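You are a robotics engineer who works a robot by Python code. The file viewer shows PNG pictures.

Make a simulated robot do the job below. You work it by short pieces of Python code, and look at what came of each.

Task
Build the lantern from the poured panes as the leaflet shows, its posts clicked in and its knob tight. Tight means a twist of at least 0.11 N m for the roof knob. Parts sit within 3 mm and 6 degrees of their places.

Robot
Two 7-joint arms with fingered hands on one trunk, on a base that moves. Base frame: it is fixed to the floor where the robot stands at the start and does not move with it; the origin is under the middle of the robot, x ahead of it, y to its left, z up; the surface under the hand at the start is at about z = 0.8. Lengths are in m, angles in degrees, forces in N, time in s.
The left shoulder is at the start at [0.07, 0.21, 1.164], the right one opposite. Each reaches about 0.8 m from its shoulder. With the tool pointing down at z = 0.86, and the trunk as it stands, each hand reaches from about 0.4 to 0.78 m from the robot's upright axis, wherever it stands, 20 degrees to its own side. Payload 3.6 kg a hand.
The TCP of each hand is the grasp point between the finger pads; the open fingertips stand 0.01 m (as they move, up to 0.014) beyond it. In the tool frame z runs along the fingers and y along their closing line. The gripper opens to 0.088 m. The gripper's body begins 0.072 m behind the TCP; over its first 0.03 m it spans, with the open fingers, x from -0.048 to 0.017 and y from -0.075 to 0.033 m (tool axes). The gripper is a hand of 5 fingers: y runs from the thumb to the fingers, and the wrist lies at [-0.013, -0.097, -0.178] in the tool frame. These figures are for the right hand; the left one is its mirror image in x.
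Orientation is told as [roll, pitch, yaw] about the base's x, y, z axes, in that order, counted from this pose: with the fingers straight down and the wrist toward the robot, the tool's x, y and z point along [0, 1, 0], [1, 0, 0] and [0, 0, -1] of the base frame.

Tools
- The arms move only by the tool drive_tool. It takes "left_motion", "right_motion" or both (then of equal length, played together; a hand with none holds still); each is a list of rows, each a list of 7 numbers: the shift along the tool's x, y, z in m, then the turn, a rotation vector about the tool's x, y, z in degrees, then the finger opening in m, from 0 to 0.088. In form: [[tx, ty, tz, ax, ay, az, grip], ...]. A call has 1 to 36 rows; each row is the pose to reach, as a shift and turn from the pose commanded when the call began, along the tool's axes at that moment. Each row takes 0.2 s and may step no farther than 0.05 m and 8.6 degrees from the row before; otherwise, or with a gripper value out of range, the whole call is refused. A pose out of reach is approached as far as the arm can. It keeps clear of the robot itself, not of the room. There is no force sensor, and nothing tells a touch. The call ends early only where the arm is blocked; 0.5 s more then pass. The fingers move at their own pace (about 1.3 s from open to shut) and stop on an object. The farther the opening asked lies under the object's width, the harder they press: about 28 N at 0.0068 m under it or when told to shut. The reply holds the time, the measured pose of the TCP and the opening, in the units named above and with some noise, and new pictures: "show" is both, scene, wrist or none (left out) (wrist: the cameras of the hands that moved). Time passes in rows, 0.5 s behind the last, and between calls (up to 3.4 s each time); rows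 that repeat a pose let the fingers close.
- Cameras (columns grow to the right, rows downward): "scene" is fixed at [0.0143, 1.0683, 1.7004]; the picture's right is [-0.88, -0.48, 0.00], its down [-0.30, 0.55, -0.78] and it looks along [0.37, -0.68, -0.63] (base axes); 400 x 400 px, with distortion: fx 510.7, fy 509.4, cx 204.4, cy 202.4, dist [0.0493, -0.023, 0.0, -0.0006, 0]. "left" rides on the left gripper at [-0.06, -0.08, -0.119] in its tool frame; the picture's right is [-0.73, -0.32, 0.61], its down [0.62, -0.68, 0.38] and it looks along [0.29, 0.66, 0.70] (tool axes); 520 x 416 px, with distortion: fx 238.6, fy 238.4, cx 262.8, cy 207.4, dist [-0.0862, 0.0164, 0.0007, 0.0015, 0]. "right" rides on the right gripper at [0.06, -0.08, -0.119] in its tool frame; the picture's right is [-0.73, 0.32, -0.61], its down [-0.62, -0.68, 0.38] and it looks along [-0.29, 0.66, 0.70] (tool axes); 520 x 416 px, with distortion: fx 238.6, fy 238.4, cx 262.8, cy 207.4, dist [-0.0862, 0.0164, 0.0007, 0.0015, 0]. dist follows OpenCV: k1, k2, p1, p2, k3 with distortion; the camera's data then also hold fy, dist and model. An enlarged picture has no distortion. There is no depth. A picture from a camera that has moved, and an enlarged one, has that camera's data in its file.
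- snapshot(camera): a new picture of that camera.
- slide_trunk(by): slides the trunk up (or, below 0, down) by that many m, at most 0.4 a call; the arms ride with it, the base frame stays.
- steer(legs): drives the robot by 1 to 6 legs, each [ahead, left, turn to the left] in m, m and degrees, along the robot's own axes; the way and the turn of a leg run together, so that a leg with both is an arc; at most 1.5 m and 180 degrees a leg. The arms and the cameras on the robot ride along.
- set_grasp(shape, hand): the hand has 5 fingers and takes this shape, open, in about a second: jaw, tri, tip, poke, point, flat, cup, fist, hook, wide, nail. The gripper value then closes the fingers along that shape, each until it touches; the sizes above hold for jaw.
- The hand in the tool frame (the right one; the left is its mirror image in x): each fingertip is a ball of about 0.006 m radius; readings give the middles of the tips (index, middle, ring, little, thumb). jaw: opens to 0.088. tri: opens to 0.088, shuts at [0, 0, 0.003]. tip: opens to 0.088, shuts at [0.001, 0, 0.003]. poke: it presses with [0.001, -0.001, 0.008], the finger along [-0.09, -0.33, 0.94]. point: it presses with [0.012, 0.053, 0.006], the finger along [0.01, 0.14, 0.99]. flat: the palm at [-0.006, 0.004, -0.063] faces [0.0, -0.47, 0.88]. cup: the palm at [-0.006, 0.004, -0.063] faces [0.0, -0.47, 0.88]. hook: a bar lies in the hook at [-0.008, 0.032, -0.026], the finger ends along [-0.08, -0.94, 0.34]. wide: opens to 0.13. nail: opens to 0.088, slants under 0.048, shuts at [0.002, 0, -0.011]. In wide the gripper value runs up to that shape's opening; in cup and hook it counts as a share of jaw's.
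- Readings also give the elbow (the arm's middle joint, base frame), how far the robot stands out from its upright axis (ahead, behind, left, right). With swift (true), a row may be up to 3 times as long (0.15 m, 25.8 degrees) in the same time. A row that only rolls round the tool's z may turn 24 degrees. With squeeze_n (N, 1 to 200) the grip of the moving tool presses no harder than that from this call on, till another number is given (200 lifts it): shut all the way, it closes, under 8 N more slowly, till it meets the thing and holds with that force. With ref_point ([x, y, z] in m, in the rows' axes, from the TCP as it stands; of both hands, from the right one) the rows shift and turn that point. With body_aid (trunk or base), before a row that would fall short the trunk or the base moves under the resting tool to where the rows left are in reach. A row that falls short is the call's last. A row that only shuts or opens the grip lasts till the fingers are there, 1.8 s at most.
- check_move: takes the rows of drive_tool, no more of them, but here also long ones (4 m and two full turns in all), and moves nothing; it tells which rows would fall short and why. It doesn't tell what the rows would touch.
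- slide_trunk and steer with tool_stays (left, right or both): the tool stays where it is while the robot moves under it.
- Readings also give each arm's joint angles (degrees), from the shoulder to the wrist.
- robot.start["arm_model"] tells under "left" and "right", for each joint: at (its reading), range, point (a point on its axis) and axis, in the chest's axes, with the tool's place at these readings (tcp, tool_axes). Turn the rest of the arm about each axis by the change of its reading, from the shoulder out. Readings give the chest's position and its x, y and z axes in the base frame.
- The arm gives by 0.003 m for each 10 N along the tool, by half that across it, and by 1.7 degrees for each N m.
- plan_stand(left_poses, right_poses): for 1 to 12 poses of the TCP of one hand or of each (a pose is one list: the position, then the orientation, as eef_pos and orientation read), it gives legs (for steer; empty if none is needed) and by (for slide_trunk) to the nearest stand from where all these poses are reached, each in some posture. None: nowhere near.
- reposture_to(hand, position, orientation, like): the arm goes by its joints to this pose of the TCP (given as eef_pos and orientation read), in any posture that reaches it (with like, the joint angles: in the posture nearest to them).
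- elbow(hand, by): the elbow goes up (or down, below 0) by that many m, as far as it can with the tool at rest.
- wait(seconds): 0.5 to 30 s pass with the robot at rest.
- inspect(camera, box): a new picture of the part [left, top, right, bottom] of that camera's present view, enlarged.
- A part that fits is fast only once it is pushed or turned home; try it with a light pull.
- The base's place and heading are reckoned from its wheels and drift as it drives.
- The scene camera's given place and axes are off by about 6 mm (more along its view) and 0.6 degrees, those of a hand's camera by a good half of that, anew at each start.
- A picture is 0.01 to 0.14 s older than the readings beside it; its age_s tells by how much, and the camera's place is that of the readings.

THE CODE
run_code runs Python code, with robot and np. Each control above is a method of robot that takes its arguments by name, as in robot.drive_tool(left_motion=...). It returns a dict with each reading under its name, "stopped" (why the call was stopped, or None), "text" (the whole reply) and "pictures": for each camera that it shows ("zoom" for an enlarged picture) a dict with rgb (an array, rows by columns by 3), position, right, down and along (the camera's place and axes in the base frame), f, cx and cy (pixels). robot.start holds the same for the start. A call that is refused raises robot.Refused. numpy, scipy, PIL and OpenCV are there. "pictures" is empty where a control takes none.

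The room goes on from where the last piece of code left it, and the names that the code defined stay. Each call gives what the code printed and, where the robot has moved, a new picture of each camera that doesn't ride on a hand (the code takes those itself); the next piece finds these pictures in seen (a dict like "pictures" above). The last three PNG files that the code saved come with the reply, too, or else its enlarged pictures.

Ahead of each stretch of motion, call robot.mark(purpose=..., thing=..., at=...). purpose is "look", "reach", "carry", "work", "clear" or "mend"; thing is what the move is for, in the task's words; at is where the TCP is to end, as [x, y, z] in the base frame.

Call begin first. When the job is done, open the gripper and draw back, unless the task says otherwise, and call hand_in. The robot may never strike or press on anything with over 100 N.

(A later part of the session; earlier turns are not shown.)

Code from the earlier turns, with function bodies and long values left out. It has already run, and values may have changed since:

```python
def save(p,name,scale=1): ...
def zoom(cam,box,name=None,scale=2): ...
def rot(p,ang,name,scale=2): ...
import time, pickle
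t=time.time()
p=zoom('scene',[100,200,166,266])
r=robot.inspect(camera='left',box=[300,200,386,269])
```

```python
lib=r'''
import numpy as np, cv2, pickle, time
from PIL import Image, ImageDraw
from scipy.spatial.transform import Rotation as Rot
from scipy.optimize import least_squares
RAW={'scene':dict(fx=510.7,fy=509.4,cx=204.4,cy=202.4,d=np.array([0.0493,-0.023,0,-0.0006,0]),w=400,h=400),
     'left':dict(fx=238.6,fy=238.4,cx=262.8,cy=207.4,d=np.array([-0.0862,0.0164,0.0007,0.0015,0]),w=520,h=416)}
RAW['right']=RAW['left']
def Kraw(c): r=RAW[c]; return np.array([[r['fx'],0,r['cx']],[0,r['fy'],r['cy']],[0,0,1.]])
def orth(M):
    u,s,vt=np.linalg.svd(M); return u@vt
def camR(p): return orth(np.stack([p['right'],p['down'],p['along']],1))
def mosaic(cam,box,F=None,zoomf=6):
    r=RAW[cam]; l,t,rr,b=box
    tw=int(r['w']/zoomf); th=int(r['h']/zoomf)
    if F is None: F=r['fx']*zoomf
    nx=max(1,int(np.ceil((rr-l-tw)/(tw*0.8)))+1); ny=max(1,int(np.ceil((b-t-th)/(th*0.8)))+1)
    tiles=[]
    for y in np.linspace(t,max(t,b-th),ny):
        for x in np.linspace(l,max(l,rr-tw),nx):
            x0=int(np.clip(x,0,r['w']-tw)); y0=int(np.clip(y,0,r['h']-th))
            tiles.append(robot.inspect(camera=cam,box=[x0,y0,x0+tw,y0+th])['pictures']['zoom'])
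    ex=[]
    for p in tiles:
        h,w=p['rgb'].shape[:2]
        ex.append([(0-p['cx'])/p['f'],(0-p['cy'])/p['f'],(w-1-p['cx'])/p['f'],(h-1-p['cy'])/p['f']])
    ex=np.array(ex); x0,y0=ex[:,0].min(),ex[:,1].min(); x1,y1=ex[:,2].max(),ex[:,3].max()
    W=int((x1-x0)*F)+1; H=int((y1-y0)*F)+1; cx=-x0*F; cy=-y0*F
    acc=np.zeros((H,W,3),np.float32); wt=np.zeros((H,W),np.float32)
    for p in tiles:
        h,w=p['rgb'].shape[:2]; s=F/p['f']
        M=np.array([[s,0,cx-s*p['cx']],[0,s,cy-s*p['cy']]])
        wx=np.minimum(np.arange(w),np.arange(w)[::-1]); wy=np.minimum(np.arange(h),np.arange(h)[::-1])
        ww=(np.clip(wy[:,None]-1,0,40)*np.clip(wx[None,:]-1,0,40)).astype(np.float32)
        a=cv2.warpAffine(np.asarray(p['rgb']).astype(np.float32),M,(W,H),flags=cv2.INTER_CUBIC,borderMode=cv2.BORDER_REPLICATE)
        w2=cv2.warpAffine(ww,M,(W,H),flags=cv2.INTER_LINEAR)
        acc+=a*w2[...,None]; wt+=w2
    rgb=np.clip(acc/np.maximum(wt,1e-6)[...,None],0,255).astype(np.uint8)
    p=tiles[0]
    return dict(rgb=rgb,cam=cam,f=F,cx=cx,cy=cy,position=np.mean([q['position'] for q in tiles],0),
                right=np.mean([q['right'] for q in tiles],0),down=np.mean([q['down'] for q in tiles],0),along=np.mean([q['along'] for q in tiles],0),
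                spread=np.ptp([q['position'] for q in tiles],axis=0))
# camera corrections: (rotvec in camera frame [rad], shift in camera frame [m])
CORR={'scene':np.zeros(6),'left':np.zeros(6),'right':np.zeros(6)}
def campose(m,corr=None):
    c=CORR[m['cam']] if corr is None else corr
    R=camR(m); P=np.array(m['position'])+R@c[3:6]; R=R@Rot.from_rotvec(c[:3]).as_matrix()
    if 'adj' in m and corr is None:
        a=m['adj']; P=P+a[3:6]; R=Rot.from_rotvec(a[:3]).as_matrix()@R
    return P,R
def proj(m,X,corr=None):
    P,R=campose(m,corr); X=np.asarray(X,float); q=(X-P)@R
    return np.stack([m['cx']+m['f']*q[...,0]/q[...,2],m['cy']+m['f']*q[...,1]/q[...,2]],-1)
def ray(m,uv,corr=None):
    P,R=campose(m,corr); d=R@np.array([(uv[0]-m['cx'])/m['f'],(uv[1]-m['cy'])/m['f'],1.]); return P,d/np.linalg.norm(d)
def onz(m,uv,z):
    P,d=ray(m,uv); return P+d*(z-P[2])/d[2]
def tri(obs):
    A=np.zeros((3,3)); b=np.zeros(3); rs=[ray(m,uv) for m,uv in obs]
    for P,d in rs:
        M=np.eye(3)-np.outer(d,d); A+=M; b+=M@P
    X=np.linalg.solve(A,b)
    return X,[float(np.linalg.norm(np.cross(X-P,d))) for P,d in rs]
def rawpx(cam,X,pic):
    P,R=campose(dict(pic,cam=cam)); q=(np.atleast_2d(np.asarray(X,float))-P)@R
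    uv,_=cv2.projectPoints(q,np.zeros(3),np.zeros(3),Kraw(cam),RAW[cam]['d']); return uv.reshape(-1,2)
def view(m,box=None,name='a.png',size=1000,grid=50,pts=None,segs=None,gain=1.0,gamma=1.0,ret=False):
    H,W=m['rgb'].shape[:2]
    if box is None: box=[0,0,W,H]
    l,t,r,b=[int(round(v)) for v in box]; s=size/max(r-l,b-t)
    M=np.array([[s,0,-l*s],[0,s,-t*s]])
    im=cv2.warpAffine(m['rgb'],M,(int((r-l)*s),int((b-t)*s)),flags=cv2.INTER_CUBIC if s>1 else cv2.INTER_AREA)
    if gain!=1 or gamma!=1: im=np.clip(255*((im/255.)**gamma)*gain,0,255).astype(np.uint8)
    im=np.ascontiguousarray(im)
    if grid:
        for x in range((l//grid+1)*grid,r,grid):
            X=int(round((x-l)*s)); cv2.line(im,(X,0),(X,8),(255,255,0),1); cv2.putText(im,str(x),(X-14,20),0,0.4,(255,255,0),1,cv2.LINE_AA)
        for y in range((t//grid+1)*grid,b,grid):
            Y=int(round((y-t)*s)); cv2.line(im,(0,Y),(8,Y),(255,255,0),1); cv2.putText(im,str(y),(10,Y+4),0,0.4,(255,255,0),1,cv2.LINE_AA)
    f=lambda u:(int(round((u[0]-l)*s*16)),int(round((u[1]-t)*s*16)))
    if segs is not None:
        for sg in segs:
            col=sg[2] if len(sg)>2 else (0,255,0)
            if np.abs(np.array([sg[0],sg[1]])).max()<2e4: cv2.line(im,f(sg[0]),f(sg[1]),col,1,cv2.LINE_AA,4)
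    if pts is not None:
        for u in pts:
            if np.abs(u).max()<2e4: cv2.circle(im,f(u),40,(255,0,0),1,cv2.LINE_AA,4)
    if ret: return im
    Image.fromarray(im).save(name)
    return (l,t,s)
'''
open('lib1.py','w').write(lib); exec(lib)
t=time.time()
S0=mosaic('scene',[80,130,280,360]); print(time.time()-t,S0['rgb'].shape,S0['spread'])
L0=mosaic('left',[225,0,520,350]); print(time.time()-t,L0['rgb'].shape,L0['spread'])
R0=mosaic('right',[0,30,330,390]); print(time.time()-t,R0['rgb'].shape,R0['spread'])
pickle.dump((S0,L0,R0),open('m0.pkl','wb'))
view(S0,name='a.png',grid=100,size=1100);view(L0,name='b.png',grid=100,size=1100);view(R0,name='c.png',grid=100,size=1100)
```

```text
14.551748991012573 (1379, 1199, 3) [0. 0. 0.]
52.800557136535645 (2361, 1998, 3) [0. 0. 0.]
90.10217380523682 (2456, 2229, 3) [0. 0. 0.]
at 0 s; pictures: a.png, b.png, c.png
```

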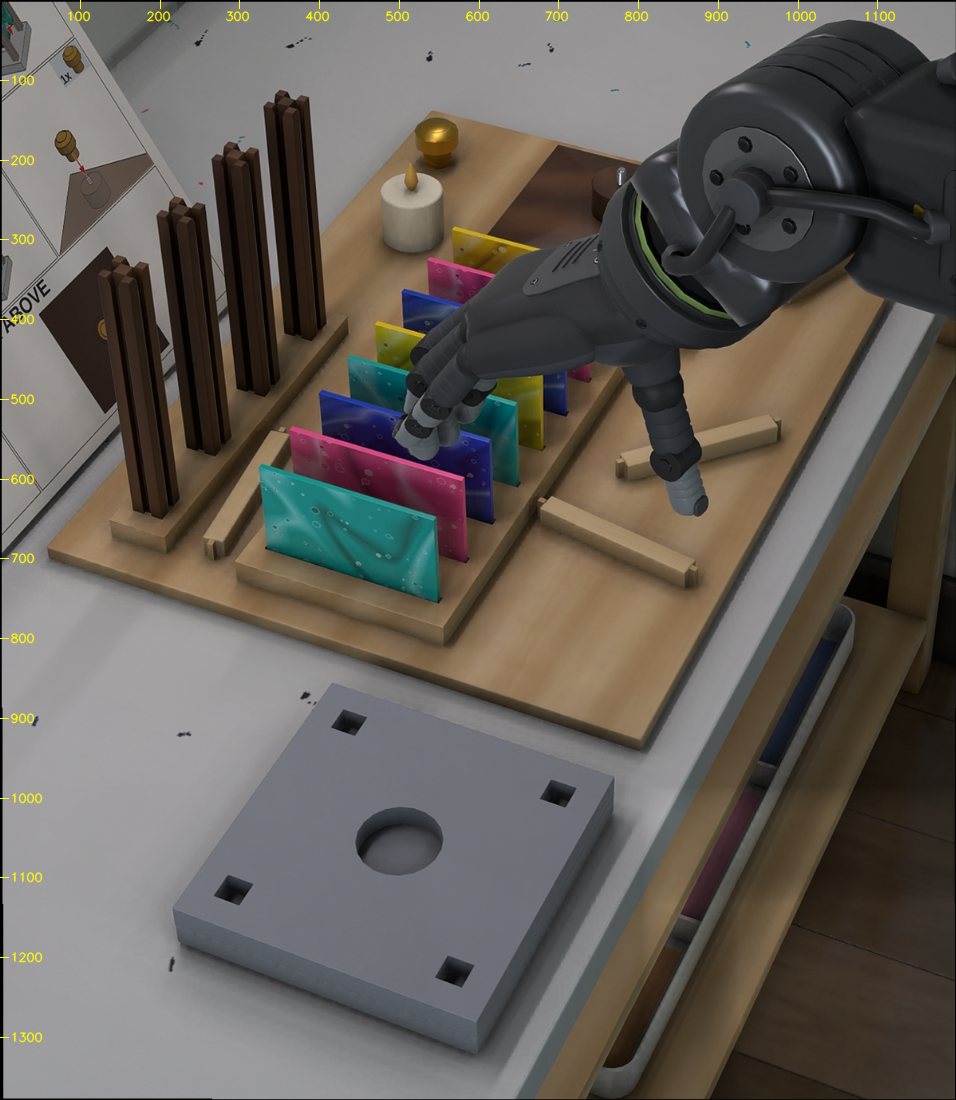

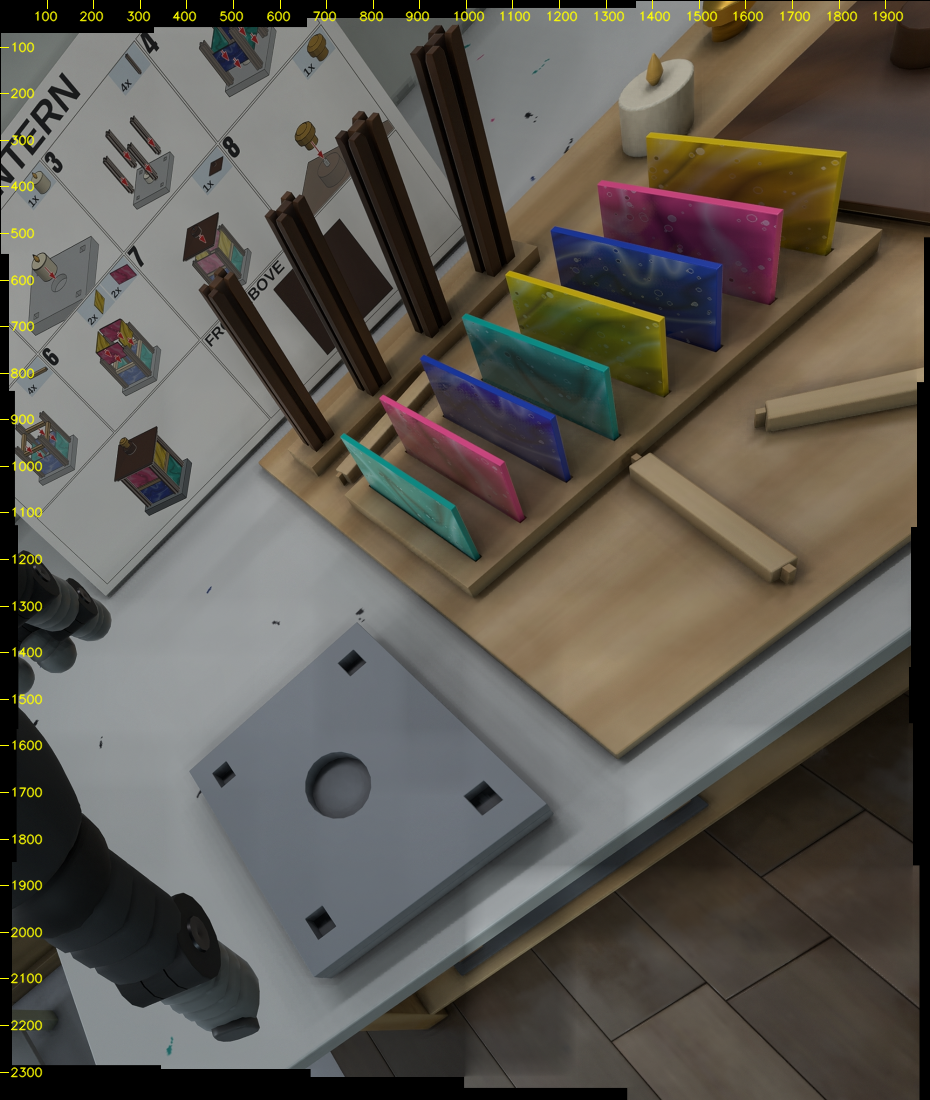

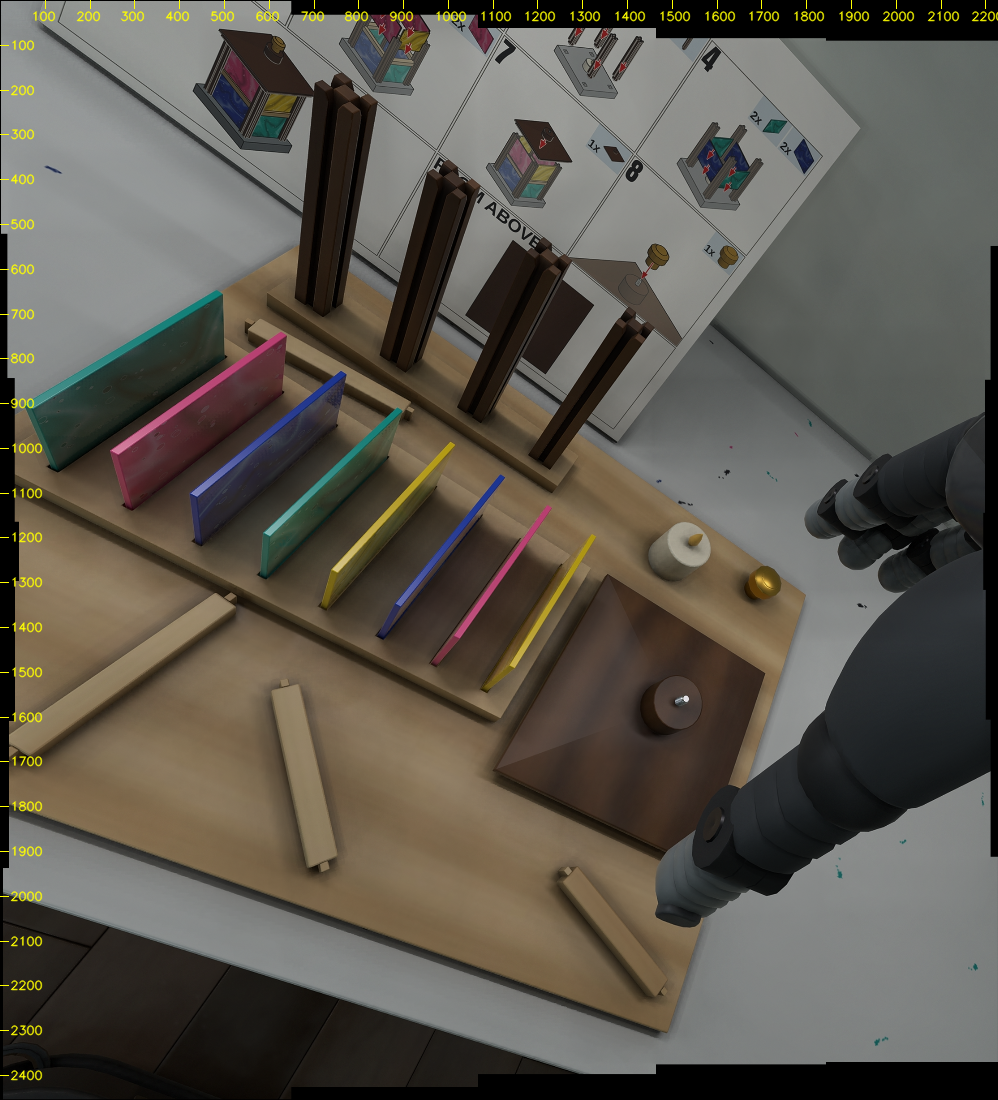

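```python
sS,sL,sR=1100/1379,1100/2361,1100/2456
def T(S=None,L=None,R=None):
    o=[]
    if S is not None:o.append((S0,np.array(S)/sS))
    if L is not None:o.append((L0,np.array(L)/sL))
    if R is not None:o.append((R0,np.array(R)/sR))
    return tri(o)
P={'A':dict(S=(333,683),L=(357,623)),'B':dict(S=(613,775),L=(545,804)),'C':dict(S=(476,1021),L=(315,974)),'D':dict(S=(173,907),L=(189,771)),
'trayNL':dict(S=(641,741),L=(620,751)),'trayFL':dict(S=(48,548),L=(260,463)),'trayFR':dict(S=(432,111),R=(805,594)),
'p1f':dict(S=(260,464),L=(343,435),R=(220,292)),'p1n':dict(S=(437,515),L=(455,505),R=(28,408)),'p1nb':dict(S=(439,600),L=(477,558),R=(55,469)),
'p8f':dict(S=(454,228),L=(648,134),R=(593,535)),'p8n':dict(L=(846,153),R=(513,665)),
'flame':dict(S=(410,162),L=(655,53),R=(702,534)),'knob':dict(S=(437,127),R=(766,580)),'stud':dict(S=(622,169),R=(686,699)),
'post1':dict(S=(124,268),L=(219,281),R=(345,92)),'post4':dict(S=(287,102),L=(436,42),R=(636,322)),
'rackNL':dict(S=(444,629),L=(470,585)),
}
for k,v in P.items():
    X,e=T(**v); print(k,X,np.round(e,4))
```

```text
A [0.5368 0.3898 0.7971] [0.0007 0.0007]
B [0.3803 0.3771 0.7991] [0.0029 0.0029]
C [0.365  0.5325 0.8047] [0.0018 0.0018]
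D [0.5186 0.5466 0.8059] [0.0004 0.0004]
trayNL [0.3903 0.329  0.771 ] [0.0027 0.0027]
trayFL [0.7408 0.3653 0.7796] [0.0034 0.0034]
trayFR [ 0.7832 -0.1023  0.7747] [0.0002 0.0002]
p1f [0.6118 0.3269 0.8669] [0.0056 0.0081 0.0045]
p1n [0.5106 0.3166 0.8686] [0.0064 0.008  0.0049]
p1nb [0.5116 0.3179 0.8089] [0.0061 0.0078 0.0051]
p8f [0.6332 0.0986 0.865 ] [0.0079 0.0097 0.0031]
p8n [0.5234 0.0917 0.8822] [0.0007 0.0007]
flame [0.7054 0.0326 0.8471] [0.0079 0.0101 0.003 ]
knob [ 0.7416 -0.046   0.8069] [0.0014 0.0014]
stud [ 0.5884 -0.0184  0.8414] [0.0029 0.0029]
post1 [0.6823 0.328  0.9695] [0.0063 0.009  0.0041]
post4 [0.6997 0.1604 0.9673] [0.0074 0.009  0.0027]
rackNL [0.5148 0.3206 0.7847] [0.001 0.001]
at 0 s; pictures: none, as the robot has not moved
```

```python
view(S0,[40,80,640,680],'a.png',size=1200,gamma=0.7)
view(L0,[400,30,1200,1100],'b.png',size=1200,gamma=0.7)
view(R0,[480,130,1500,1150],'c.png',size=1200,gamma=0.7)
```

```text
at 0 s; pictures: a.png, b.png, c.png
```

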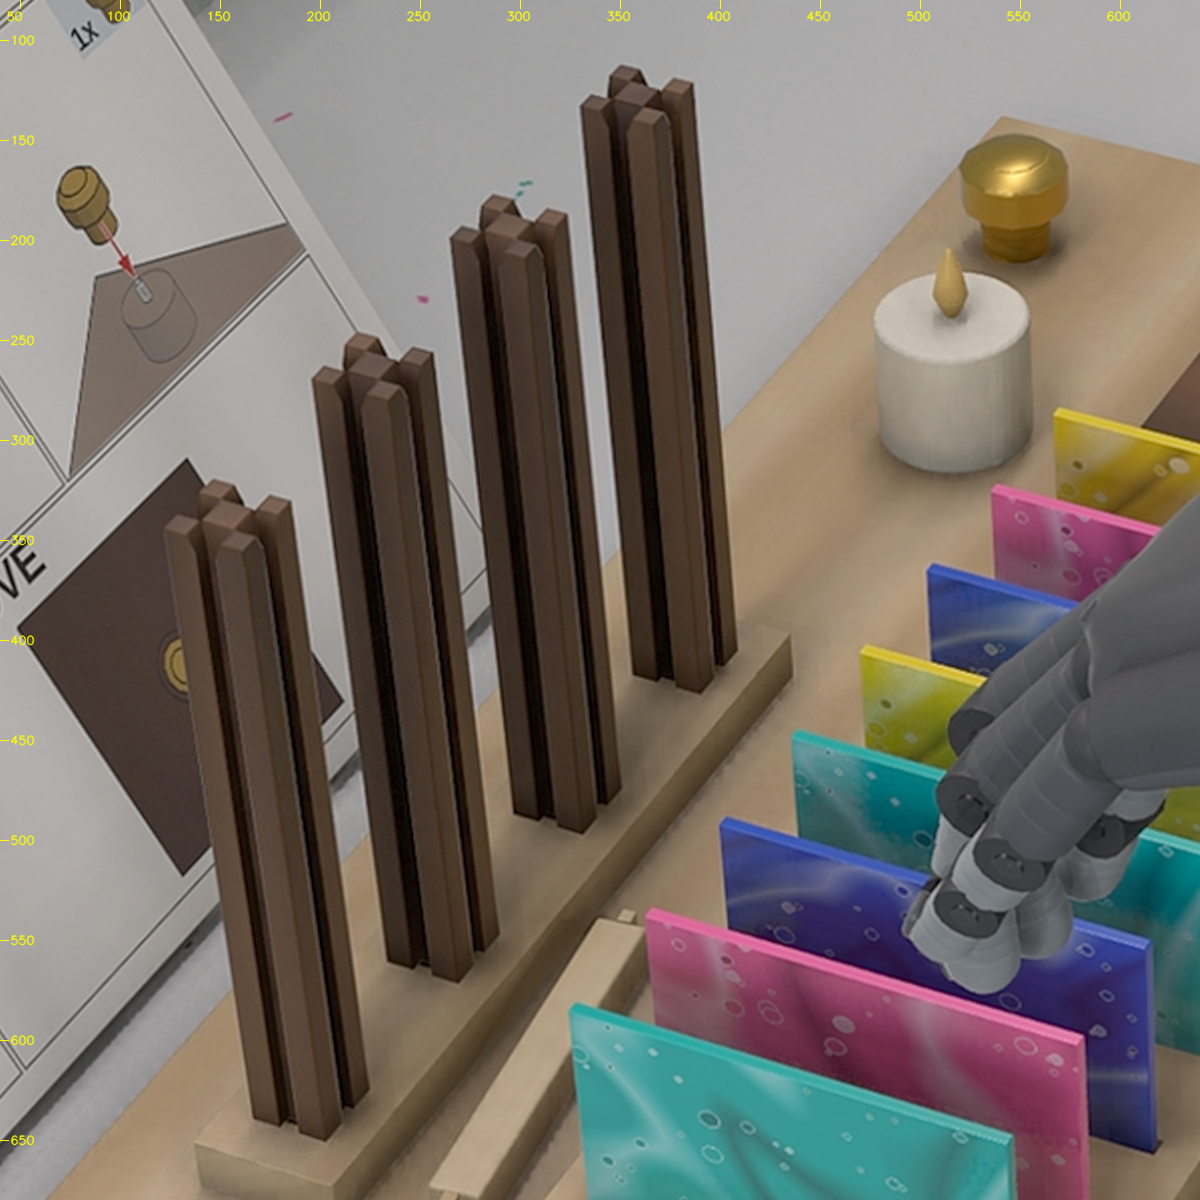

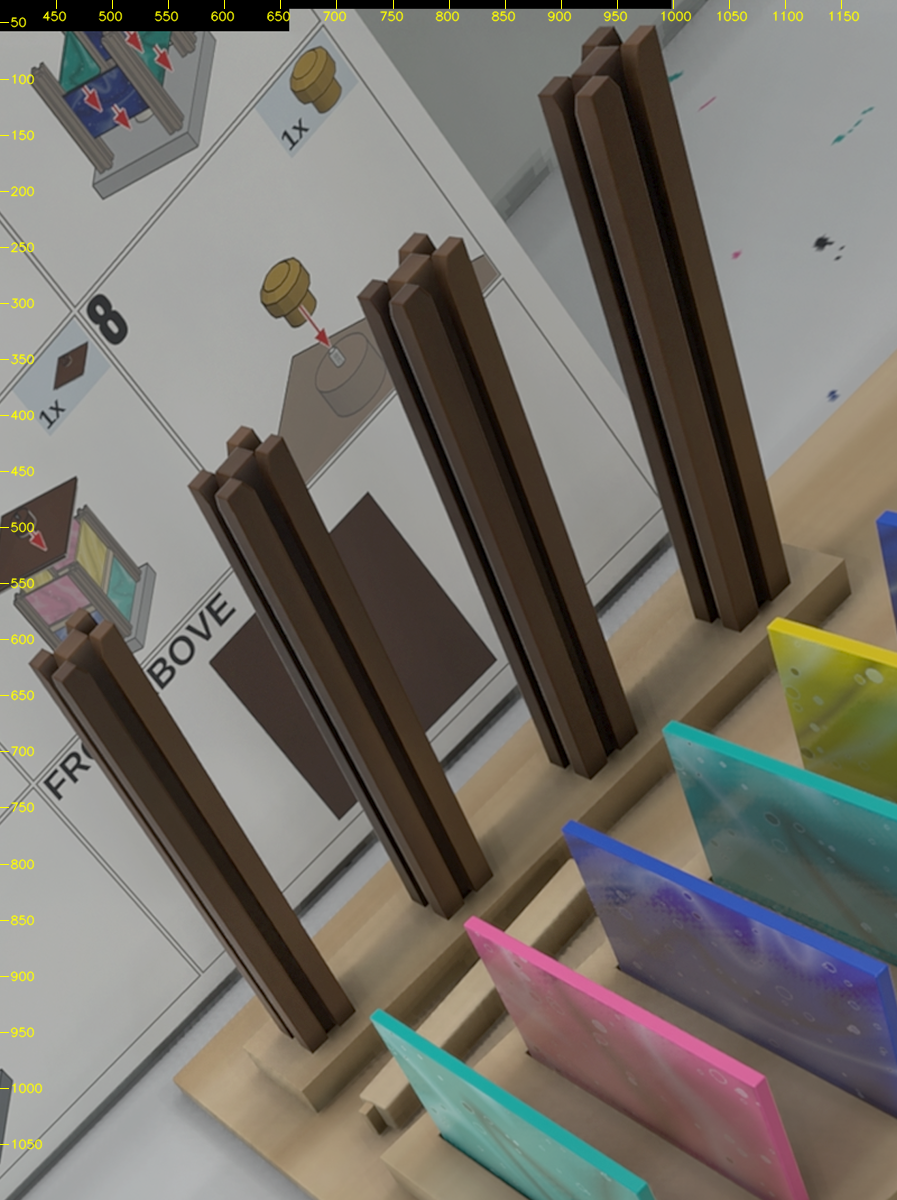

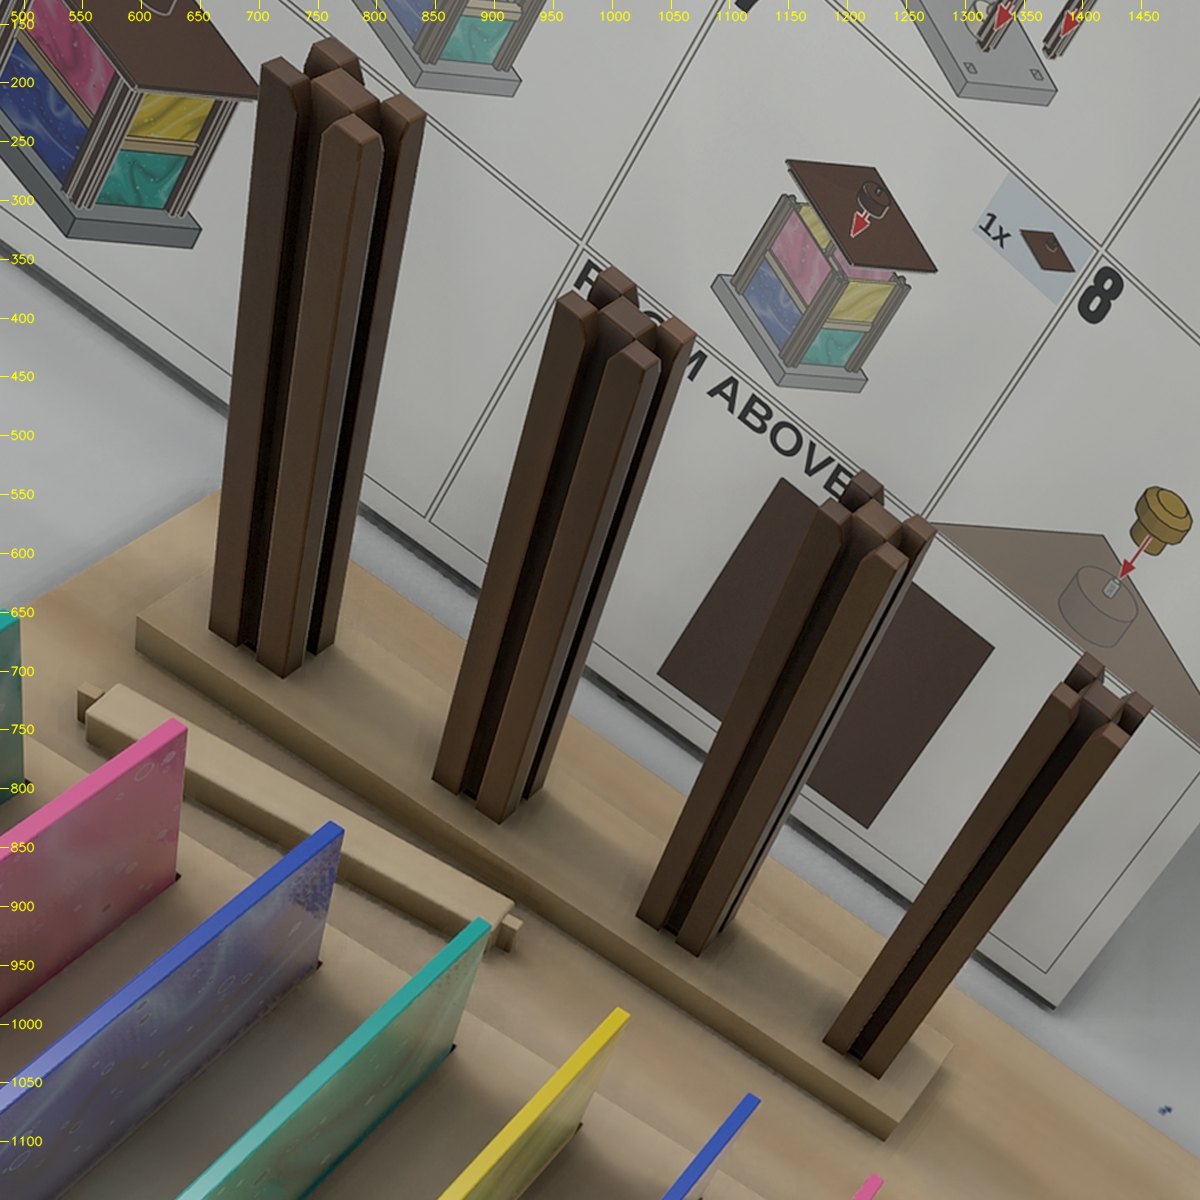

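```python
view(S0,[180,560,900,1340],'a.png',size=1170,gamma=0.7)
view(L0,[380,950,1780,2150],'b.png',size=1400,gamma=0.7)
view(R0,[0,850,1850,2350],'c.png',size=1480,gamma=0.7)
```

```text
at 0 s; pictures: a.png, b.png, c.png
```

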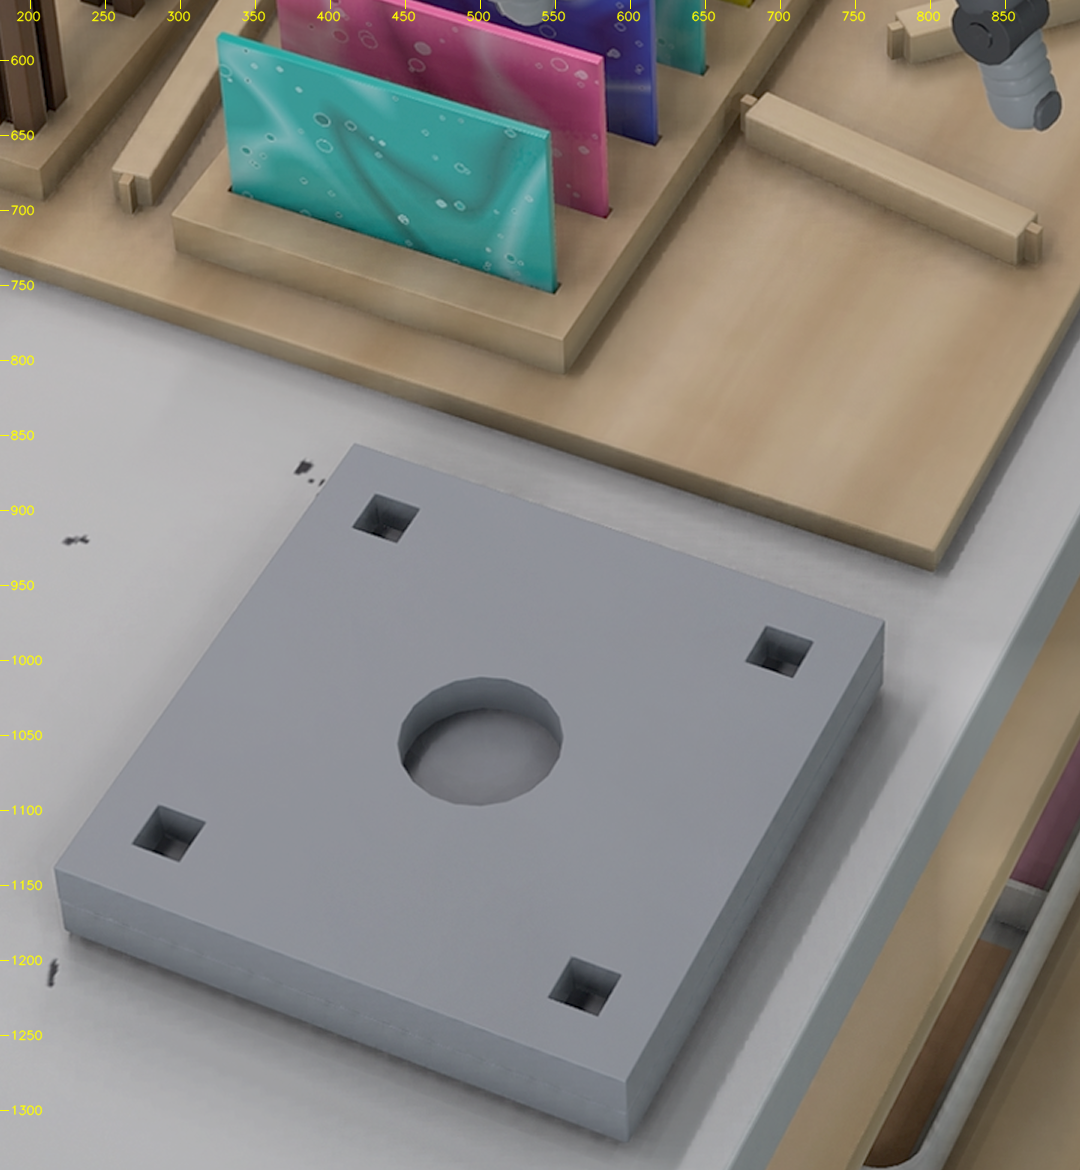

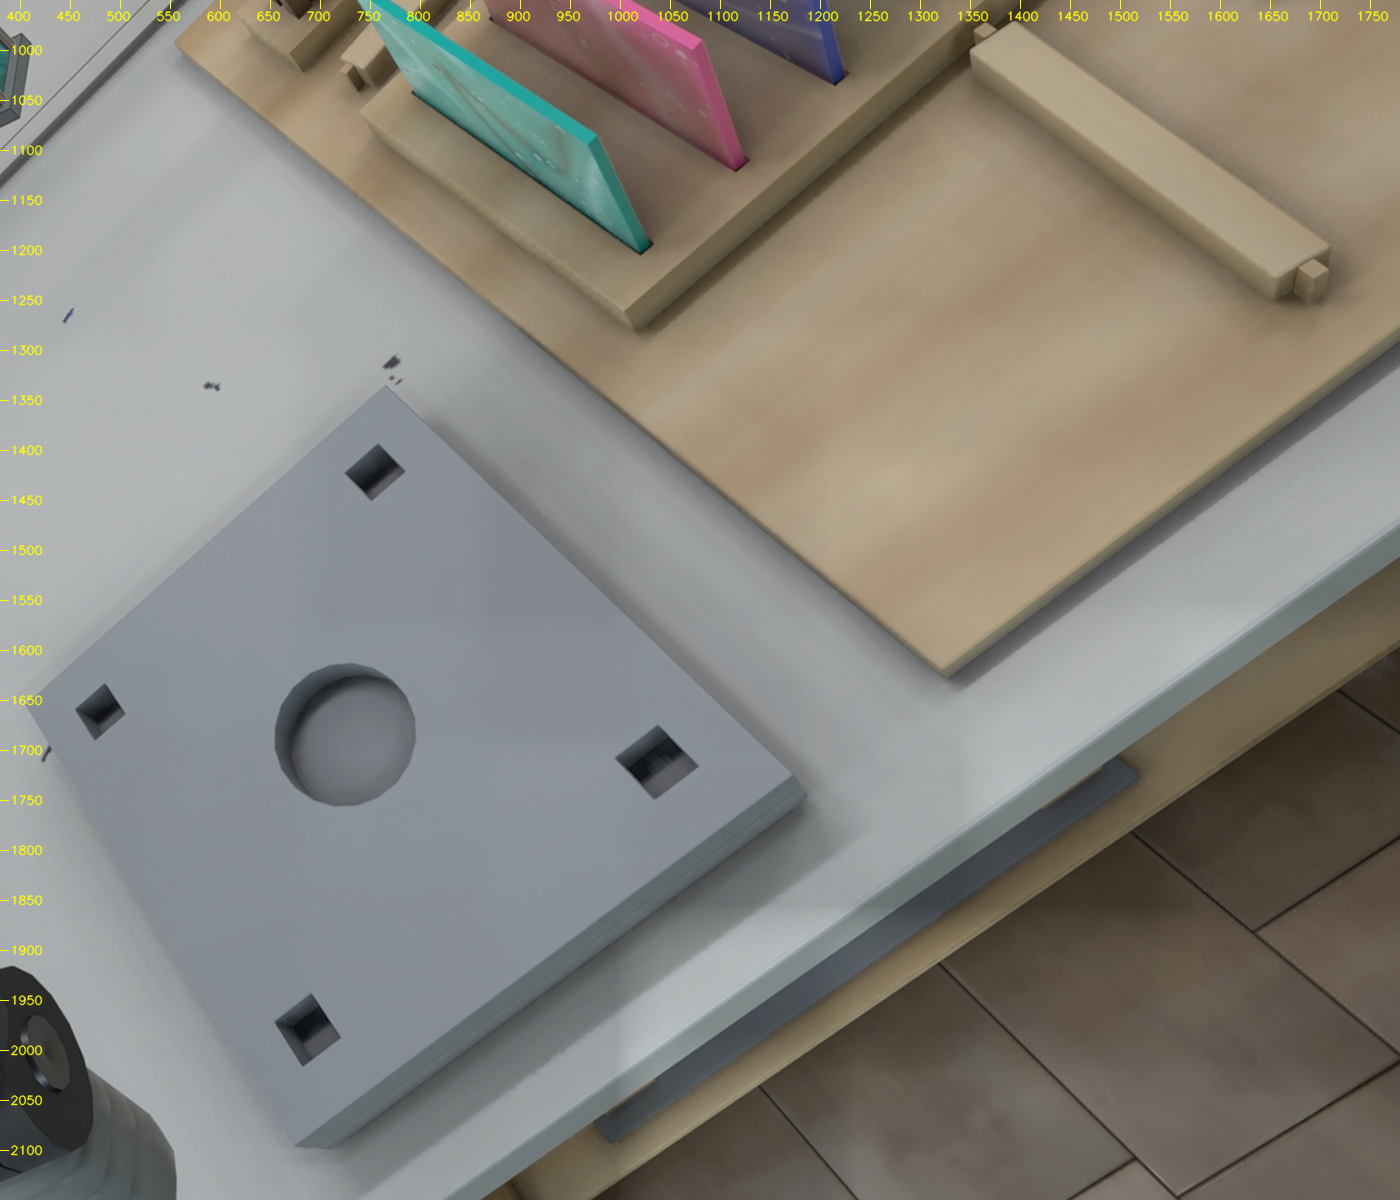

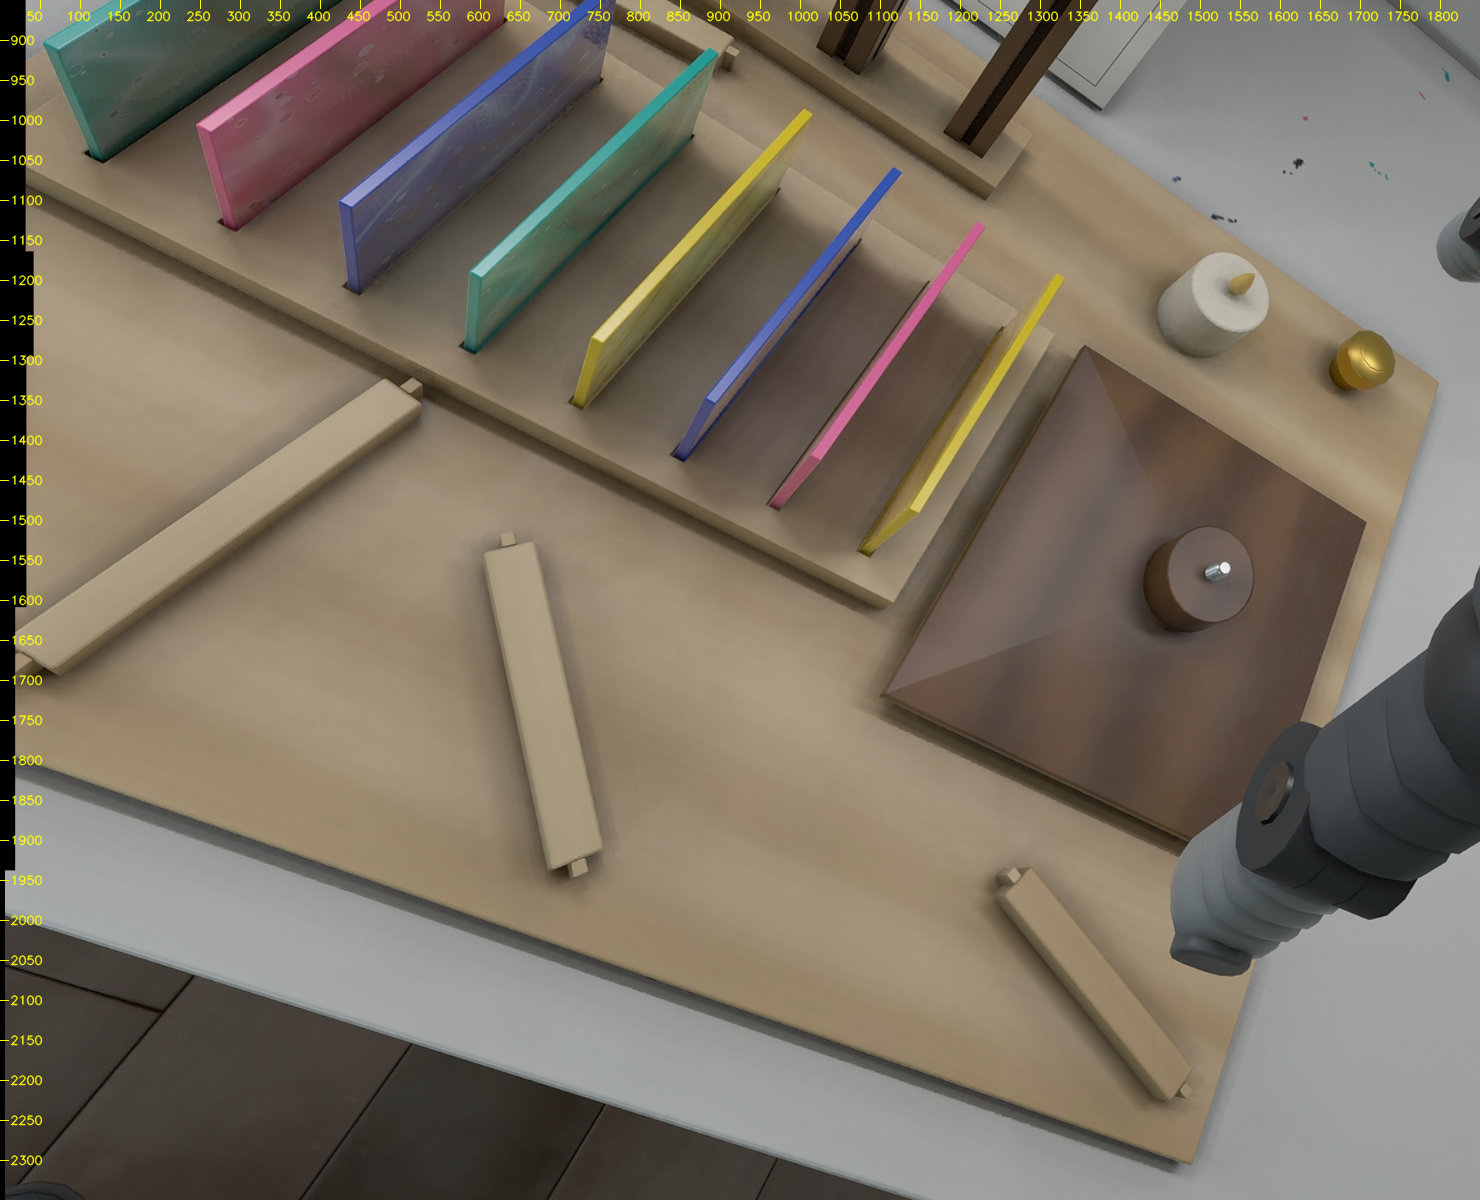

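```python
def V(o,s): return lambda u:(o[0]+u[0]/s,o[1]+u[1]/s)
Sa,La,Ra=V((40,80),2.0),V((400,30),1200/1070),V((480,130),1200/1020)
Sb,Lb,Rb=V((180,560),1.5),V((380,950),1.0),V((0,850),0.8)
So,Lo,Ro=V((0,0),sS),V((0,0),sL),V((0,0),sR)
OB={}
def add(n,img,uv,sig=1.0): OB.setdefault(n,[]).append((img,np.array(uv,float),sig))
for i,u in enumerate([(228,515),(372,367),(510,229),(637,97)]): add(f'ptop{i}','S',Sa(u))
for i,u in enumerate([(75,644),(238,463),(411,273),(601,63)]): add(f'ptop{i}','L',La(u),2)
for i,u in enumerate([(341,92),(626,320),(874,520),(1101,704)]): add(f'ptop{i}','R',Ra(u),1.5)
for i,u in enumerate([(326,1141),(459,983),(583,833),(700,694)]): add(f'pbl{i}','S',Sa(u))
for i,u in enumerate([(313,1052),(448,920),(591,780),(741,632)]): add(f'pbl{i}','L',La(u),1.5)
for i,u in enumerate([(209,630),(432,778),(636,915),(823,1041)]): add(f'pbl{i}','R',Ra(u),1.5)
for i,u in enumerate([(369,1090),(499,935),(621,788),(738,650)]): add(f'pbr{i}','S',Sa(u))
for i,u in enumerate([(355,1012),(493,876),(637,734),(790,582)]): add(f'pbr{i}','L',La(u),1.5)
for i,u in enumerate([(285,679),(499,824),(698,957),(879,1079)]): add(f'pbr{i}','R',Ra(u),1.5)
for i,u in enumerate([(572,1006),(648,912),(722,821),(794,733),(863,649),(929,567),(994,488),(1056,411)]): add(f'pf{i}','S',Sa(u))
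for i,u in enumerate([(374,1013),(468,920),(567,825),(667,725),(772,622),(881,515)]): add(f'pf{i}','L',La(u),1.5)
for i,u in enumerate([(180,723),(338,825),(485,921),(623,1011),(754,1097),(878,1177)]): add(f'pf{i+1}','R',Ra(u),1.5)
add('pf7','R',Rb((1059,276)),1.5); add('pf7','L',Lo((648,134)),3)
for i,u in enumerate([(49,46),(203,128),(347,205),(478,274),(598,340),(711,401),(816,459),(915,512)]): add(f'pn{i}','R',Rb(u),1.5)
for i,u in enumerate([(592,141),(697,44)]): add(f'pn{i}','L',Lb(u),1.5)
for i,u in enumerate([(548,134),(601,58)]): add(f'pn{i}','S',Sb(u))
add('pn2','S',Sa((1149,942)))
for i,u in zip(range(2,8),[(553,433),(608,368),(664,318),(720,265),(781,211),(845,154)]): add(f'pn{i}','L',Lo(u),5)
add('sp1','S',Sa((283,117)));add('sp1','L',La((707,104)),1.5);add('sp1','R',Rb((1421,95)),1.5)
add('sp2','S',Sa((423,299)));add('sp2','L',La((737,255)));add('sp2','R',Rb((1305,118)),1.5)
add('sp3','L',La((832,396)));add('sp3','R',Ra((1165,1110)))
add('sp4','S',Sb((303,468)));add('sp4','L',Lb((391,362)))
add('sp5','S',Sb((75,541)));add('sp5','L',Lb((211,386)))
for n,s,l in [('A',(354,444),(386,386)),('B',(885,621),(791,773)),('C',(626,1080),(294,1145)),('D',(55,868),(26,707)),
              ('hA',(386,518),(375,471)),('hB',(779,651),(656,761)),('hC',(585,986),(308,1029)),('hD',(169,833),(100,711)),('hO',(481,741),(345,734)),
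              ('trayNL',(934,551),(945,670)),('rackNL',(563,339),(624,312)),('r1b',(1036,226),(1312,269)),('r1a',(749,101),(986,34))]:
    add(n,'S',Sb(s)); add(n,'L',Lb(l),1.5)
add('r1a','R',Rb((411,387)),1.5)
add('trayFR','S',Sa((1003,116)),1.5); add('trayFR','R',Rb((1439,382)),1.5)
add('flame','S',Sa((948,249))); add('flame','R',Rb((1254,273)),1.5); add('flame','L',Lo((655,53)),3)
add('r2a','S',Sb((895,26)));add('r2a','R',Rb((507,539)),1.5)
IM={'S':S0,'L':L0,'R':R0}
names=list(OB)
X0=np.array([tri([(IM[i],uv) for i,uv,s in OB[n]])[0] for n in names])
groups=[[f'ptop{i}' for i in range(4)],[f'pbl{i}' for i in range(4)]+[f'pbr{i}' for i in range(4)],[f'pf{i}' for i in range(8)]+[f'pn{i}' for i in range(8)],
        ['sp1','sp2','sp3','sp4','sp5'],['A','B','C','D','hA','hB','hC','hD','hO'],['trayNL','trayFR']]
SIG={'scene':np.r_[[np.radians(0.4)]*3,0.004,0.004,0.008],'left':np.r_[[np.radians(0.22)]*3,[0.0025]*3]}; SIG['right']=SIG['left']
def res(x):
    C={'S':x[0:6],'L':x[6:12],'R':x[12:18]}; X=x[18:].reshape(-1,3); r=[]
    for k,n in enumerate(names):
        for i,uv,s in OB[n]: r+=list((proj(IM[i],X[k],C[i])-uv)/s)
    for g in groups:
        z=X[[names.index(n) for n in g],2]; r+=list((z-z.mean())/0.0002)
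    for i in C: r+=list(C[i]/SIG[IM[i]['cam']])
    return np.array(r)
s=least_squares(res,np.r_[np.zeros(18),X0.ravel()],loss='soft_l1',x_scale=1e-3)
x=s.x
for i,c in zip(range(3),['scene','left','right']): CORR[c]=x[6*i:6*i+6].copy(); print(c,np.degrees(CORR[c][:3]),CORR[c][3:]*1000)
X=x[18:].reshape(-1,3); W=dict(zip(names,X))
for n in names: print(n,W[n],[np.round(np.linalg.norm(proj(IM[i],W[n])-uv),1) for i,uv,s_ in OB[n]])
```

```text
scene [ 0.4201  0.4034 -0.0373] [ 2.9435 -1.8376  2.1308]
left [-0.0446  0.0924 -0.1148] [-0.3127  2.2307  1.1474]
right [-0.1969  0.1287 -0.0324] [ 1.3992 -0.5378  0.2101]
ptop0 [0.6749 0.3242 0.9754] [np.float64(1.2), np.float64(2.8), np.float64(1.1)]
ptop1 [0.6803 0.269  0.9753] [np.float64(0.6), np.float64(1.5), np.float64(0.5)]
ptop2 [0.6847 0.2144 0.9753] [np.float64(0.1), np.float64(1.1), np.float64(0.4)]
ptop3 [0.6898 0.1586 0.9752] [np.float64(1.3), np.float64(1.4), np.float64(0.7)]
pbl0 [0.6659 0.3321 0.8192] [np.float64(0.1), np.float64(0.8), np.float64(0.3)]
pbl1 [0.6709 0.2772 0.8192] [np.float64(0.6), np.float64(0.2), np.float64(0.9)]
pbl2 [0.676  0.2221 0.8192] [np.float64(0.4), np.float64(0.6), np.float64(0.7)]
pbl3 [0.6811 0.167  0.8192] [np.float64(0.4), np.float64(0.4), np.float64(0.4)]
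pbr0 [0.6677 0.3145 0.8192] [np.float64(0.6), np.float64(1.2), np.float64(1.2)]
pbr1 [0.6725 0.2596 0.8192] [np.float64(0.2), np.float64(0.0), np.float64(0.3)]
pbr2 [0.6777 0.2045 0.8192] [np.float64(0.2), np.float64(0.8), np.float64(0.6)]
pbr3 [0.6826 0.1493 0.8192] [np.float64(0.5), np.float64(0.9), np.float64(0.4)]
pf0 [0.6041 0.3228 0.8761] [np.float64(0.3), np.float64(0.4)]
pf1 [0.6072 0.2907 0.8761] [np.float64(0.2), np.float64(0.5), np.float64(0.4)]
pf2 [0.6101 0.2586 0.876 ] [np.float64(0.3), np.float64(0.7), np.float64(0.5)]
pf3 [0.6129 0.2266 0.8761] [np.float64(0.3), np.float64(0.5), np.float64(0.2)]
pf4 [0.6158 0.1947 0.8761] [np.float64(0.4), np.float64(0.8), np.float64(0.1)]
pf5 [0.6187 0.1626 0.8761] [np.float64(0.5), np.float64(1.0), np.float64(0.8)]
pf6 [0.6215 0.1305 0.8761] [np.float64(0.5), np.float64(0.4)]
pf7 [0.6242 0.0987 0.8761] [np.float64(0.4), np.float64(0.8), np.float64(2.1)]
pn0 [0.5055 0.3139 0.8761] [np.float64(0.3), np.float64(0.9), np.float64(0.4)]
pn1 [0.5086 0.2817 0.8762] [np.float64(0.4), np.float64(0.7), np.float64(0.9)]
pn2 [0.5116 0.2492 0.8761] [np.float64(0.3), np.float64(0.2), np.float64(35.2)]
pn3 [0.5148 0.2172 0.8761] [np.float64(0.4), np.float64(3.9)]
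pn4 [0.5174 0.1852 0.8761] [np.float64(0.4), np.float64(3.9)]
pn5 [0.5203 0.1531 0.8761] [np.float64(0.1), np.float64(2.4)]
pn6 [0.5229 0.121  0.8761] [np.float64(0.3), np.float64(2.1)]
pn7 [0.5258 0.0889 0.8761] [np.float64(0.3), np.float64(1.7)]
sp1 [ 0.9334 -0.0085  0.797 ] [np.float64(0.9), np.float64(0.0), np.float64(1.1)]
sp2 [0.8505 0.0429 0.797 ] [np.float64(0.7), np.float64(0.4), np.float64(0.6)]
sp3 [0.7587 0.0791 0.797 ] [np.float64(0.3), np.float64(0.5)]
sp4 [0.5418 0.3851 0.797 ] [np.float64(0.7), np.float64(0.4)]
sp5 [0.5795 0.4357 0.797 ] [np.float64(0.1), np.float64(0.1)]
A [0.5196 0.3909 0.8225] [np.float64(0.3), np.float64(0.6)]
B [0.3701 0.3779 0.8225] [np.float64(1.0), np.float64(1.0)]
C [0.3568 0.5272 0.8225] [np.float64(0.2), np.float64(0.3)]
D [0.506  0.5407 0.8225] [np.float64(0.7), np.float64(1.1)]
hA [0.4983 0.4088 0.8225] [np.float64(0.2), np.float64(0.3)]
hB [0.3882 0.3993 0.8225] [np.float64(0.0), np.float64(0.1)]
hC [0.3784 0.5093 0.8225] [np.float64(0.1), np.float64(0.2)]
hD [0.4886 0.519  0.8225] [np.float64(0.2), np.float64(0.4)]
hO [0.438  0.4591 0.8225] [np.float64(0.5), np.float64(0.9)]
trayNL [0.3766 0.3366 0.8046] [np.float64(1.1), np.float64(0.9)]
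rackNL [0.4933 0.3297 0.8197] [np.float64(0.1), np.float64(0.2)]
r1b [0.4025 0.2284 0.8185] [np.float64(0.8), np.float64(0.7)]
r1a [0.4976 0.2203 0.8165] [np.float64(0.7), np.float64(1.0), np.float64(0.2)]
trayFR [ 0.7589 -0.0926  0.8047] [np.float64(0.6), np.float64(0.4)]
flame [0.6936 0.0351 0.8602] [np.float64(0.4), np.float64(0.6), np.float64(3.0)]
r2a [0.4761 0.1721 0.8173] [np.float64(0.4), np.float64(0.5)]
at 0 s; pictures: none, as the robot has not moved
```

```python
zt=0.8046
def show(n,X): print(n,np.round(X,4))
# rails
rails_px={'r1':[(R0,Rb((411,387))),(L0,Lb((1312,269)))],'r2':[(R0,Rb((507,539))),(R0,Rb((578,867)))],'r3':[(R0,Rb((1012,876))),(R0,Rb((1186,1090)))],'r4':[(S0,Sb((127,178))),(R0,Ra((513,920)))]}
for k,v in rails_px.items():
    a,b=[onz(m,u,0.8172) for m,u in v]; print(k,a,b,(a+b)/2,np.linalg.norm(a-b),np.degrees(np.arctan2(*(a-b)[1::-1])))
for u in [(485,550),(534,543),(551,868),(601,847)]: show('r2 corner',onz(R0,Rb(u),0.8180))
show('stud',tri([(S0,So((622,169))),(R0,Rb((1225,568)))])[0])
show('knob',tri([(S0,Sa((1014,152))),(R0,Rb((1371,354)))])[0])
show('roof far left',tri([(R0,Rb((1085,346))),(R0,Rb((1085,346)))])[0] if 0 else onz(R0,Rb((1085,346)),0.815))
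show('roof far right',tri([(S0,So((559,145))),(R0,Rb((1366,522)))])[0])
show('roof near left',onz(R0,Rb((881,694)),0.815))
show('leaflet bottom right',onz(R0,Ra((1055,1008)),0.797)); show('leaflet bottom left',onz(L0,Lo((109,597)),0.797))
for u in [(380,1200),(1400,510)]: show('table edge',onz(L0,Lb(u),0.797))
show('table edge',onz(R0,Rb((0,912)),0.797));show('table edge',onz(R0,Rb((930,1198)),0.797))
a=zoom('scene',[200,0,330,130],'a.png',2.5)
a=zoom('scene',[230,230,400,400],'b.png',2.5)
```

```text
r1 [0.4974 0.2201 0.8172] [0.4031 0.2279 0.8172] [0.4503 0.224  0.8172] 0.09465605644144491 -4.719532687124588
r2 [0.476  0.172  0.8172] [0.4156 0.0984 0.8172] [0.4458 0.1352 0.8172] 0.09525208984594419 50.629581532621025
r3 [ 0.4646 -0.013   0.8172] [ 0.4351 -0.104   0.8172] [ 0.4499 -0.0585  0.8172] 0.0956107226793715 72.0075873807902
r4 [0.6343 0.3322 0.8172] [0.6535 0.24   0.8172] [0.6439 0.2861 0.8172] 0.0941529712193801 101.75402837833613
r2 corner [0.4706 0.1739 0.818 ]
r2 corner [0.4784 0.166  0.818 ]
r2 corner [0.4127 0.1039 0.818 ]
r2 corner [0.4218 0.0969 0.818 ]
stud [ 0.5733 -0.0121  0.8673]
knob [ 0.7203 -0.0387  0.8361]
roof far left [0.6432 0.0695 0.815 ]
roof far right [ 0.6546 -0.0796  0.8186]
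roof near left [0.4919 0.0567 0.815 ]
leaflet bottom right [0.7623 0.1267 0.797 ]
leaflet bottom left [0.7245 0.5468 0.797 ]
table edge [0.3415 0.5223 0.797 ]
table edge [0.3587 0.2504 0.797 ]
table edge [0.3615 0.1934 0.797 ]
table edge [ 0.383  -0.0461  0.797 ]
at 0 s; pictures: a.png, b.png
```

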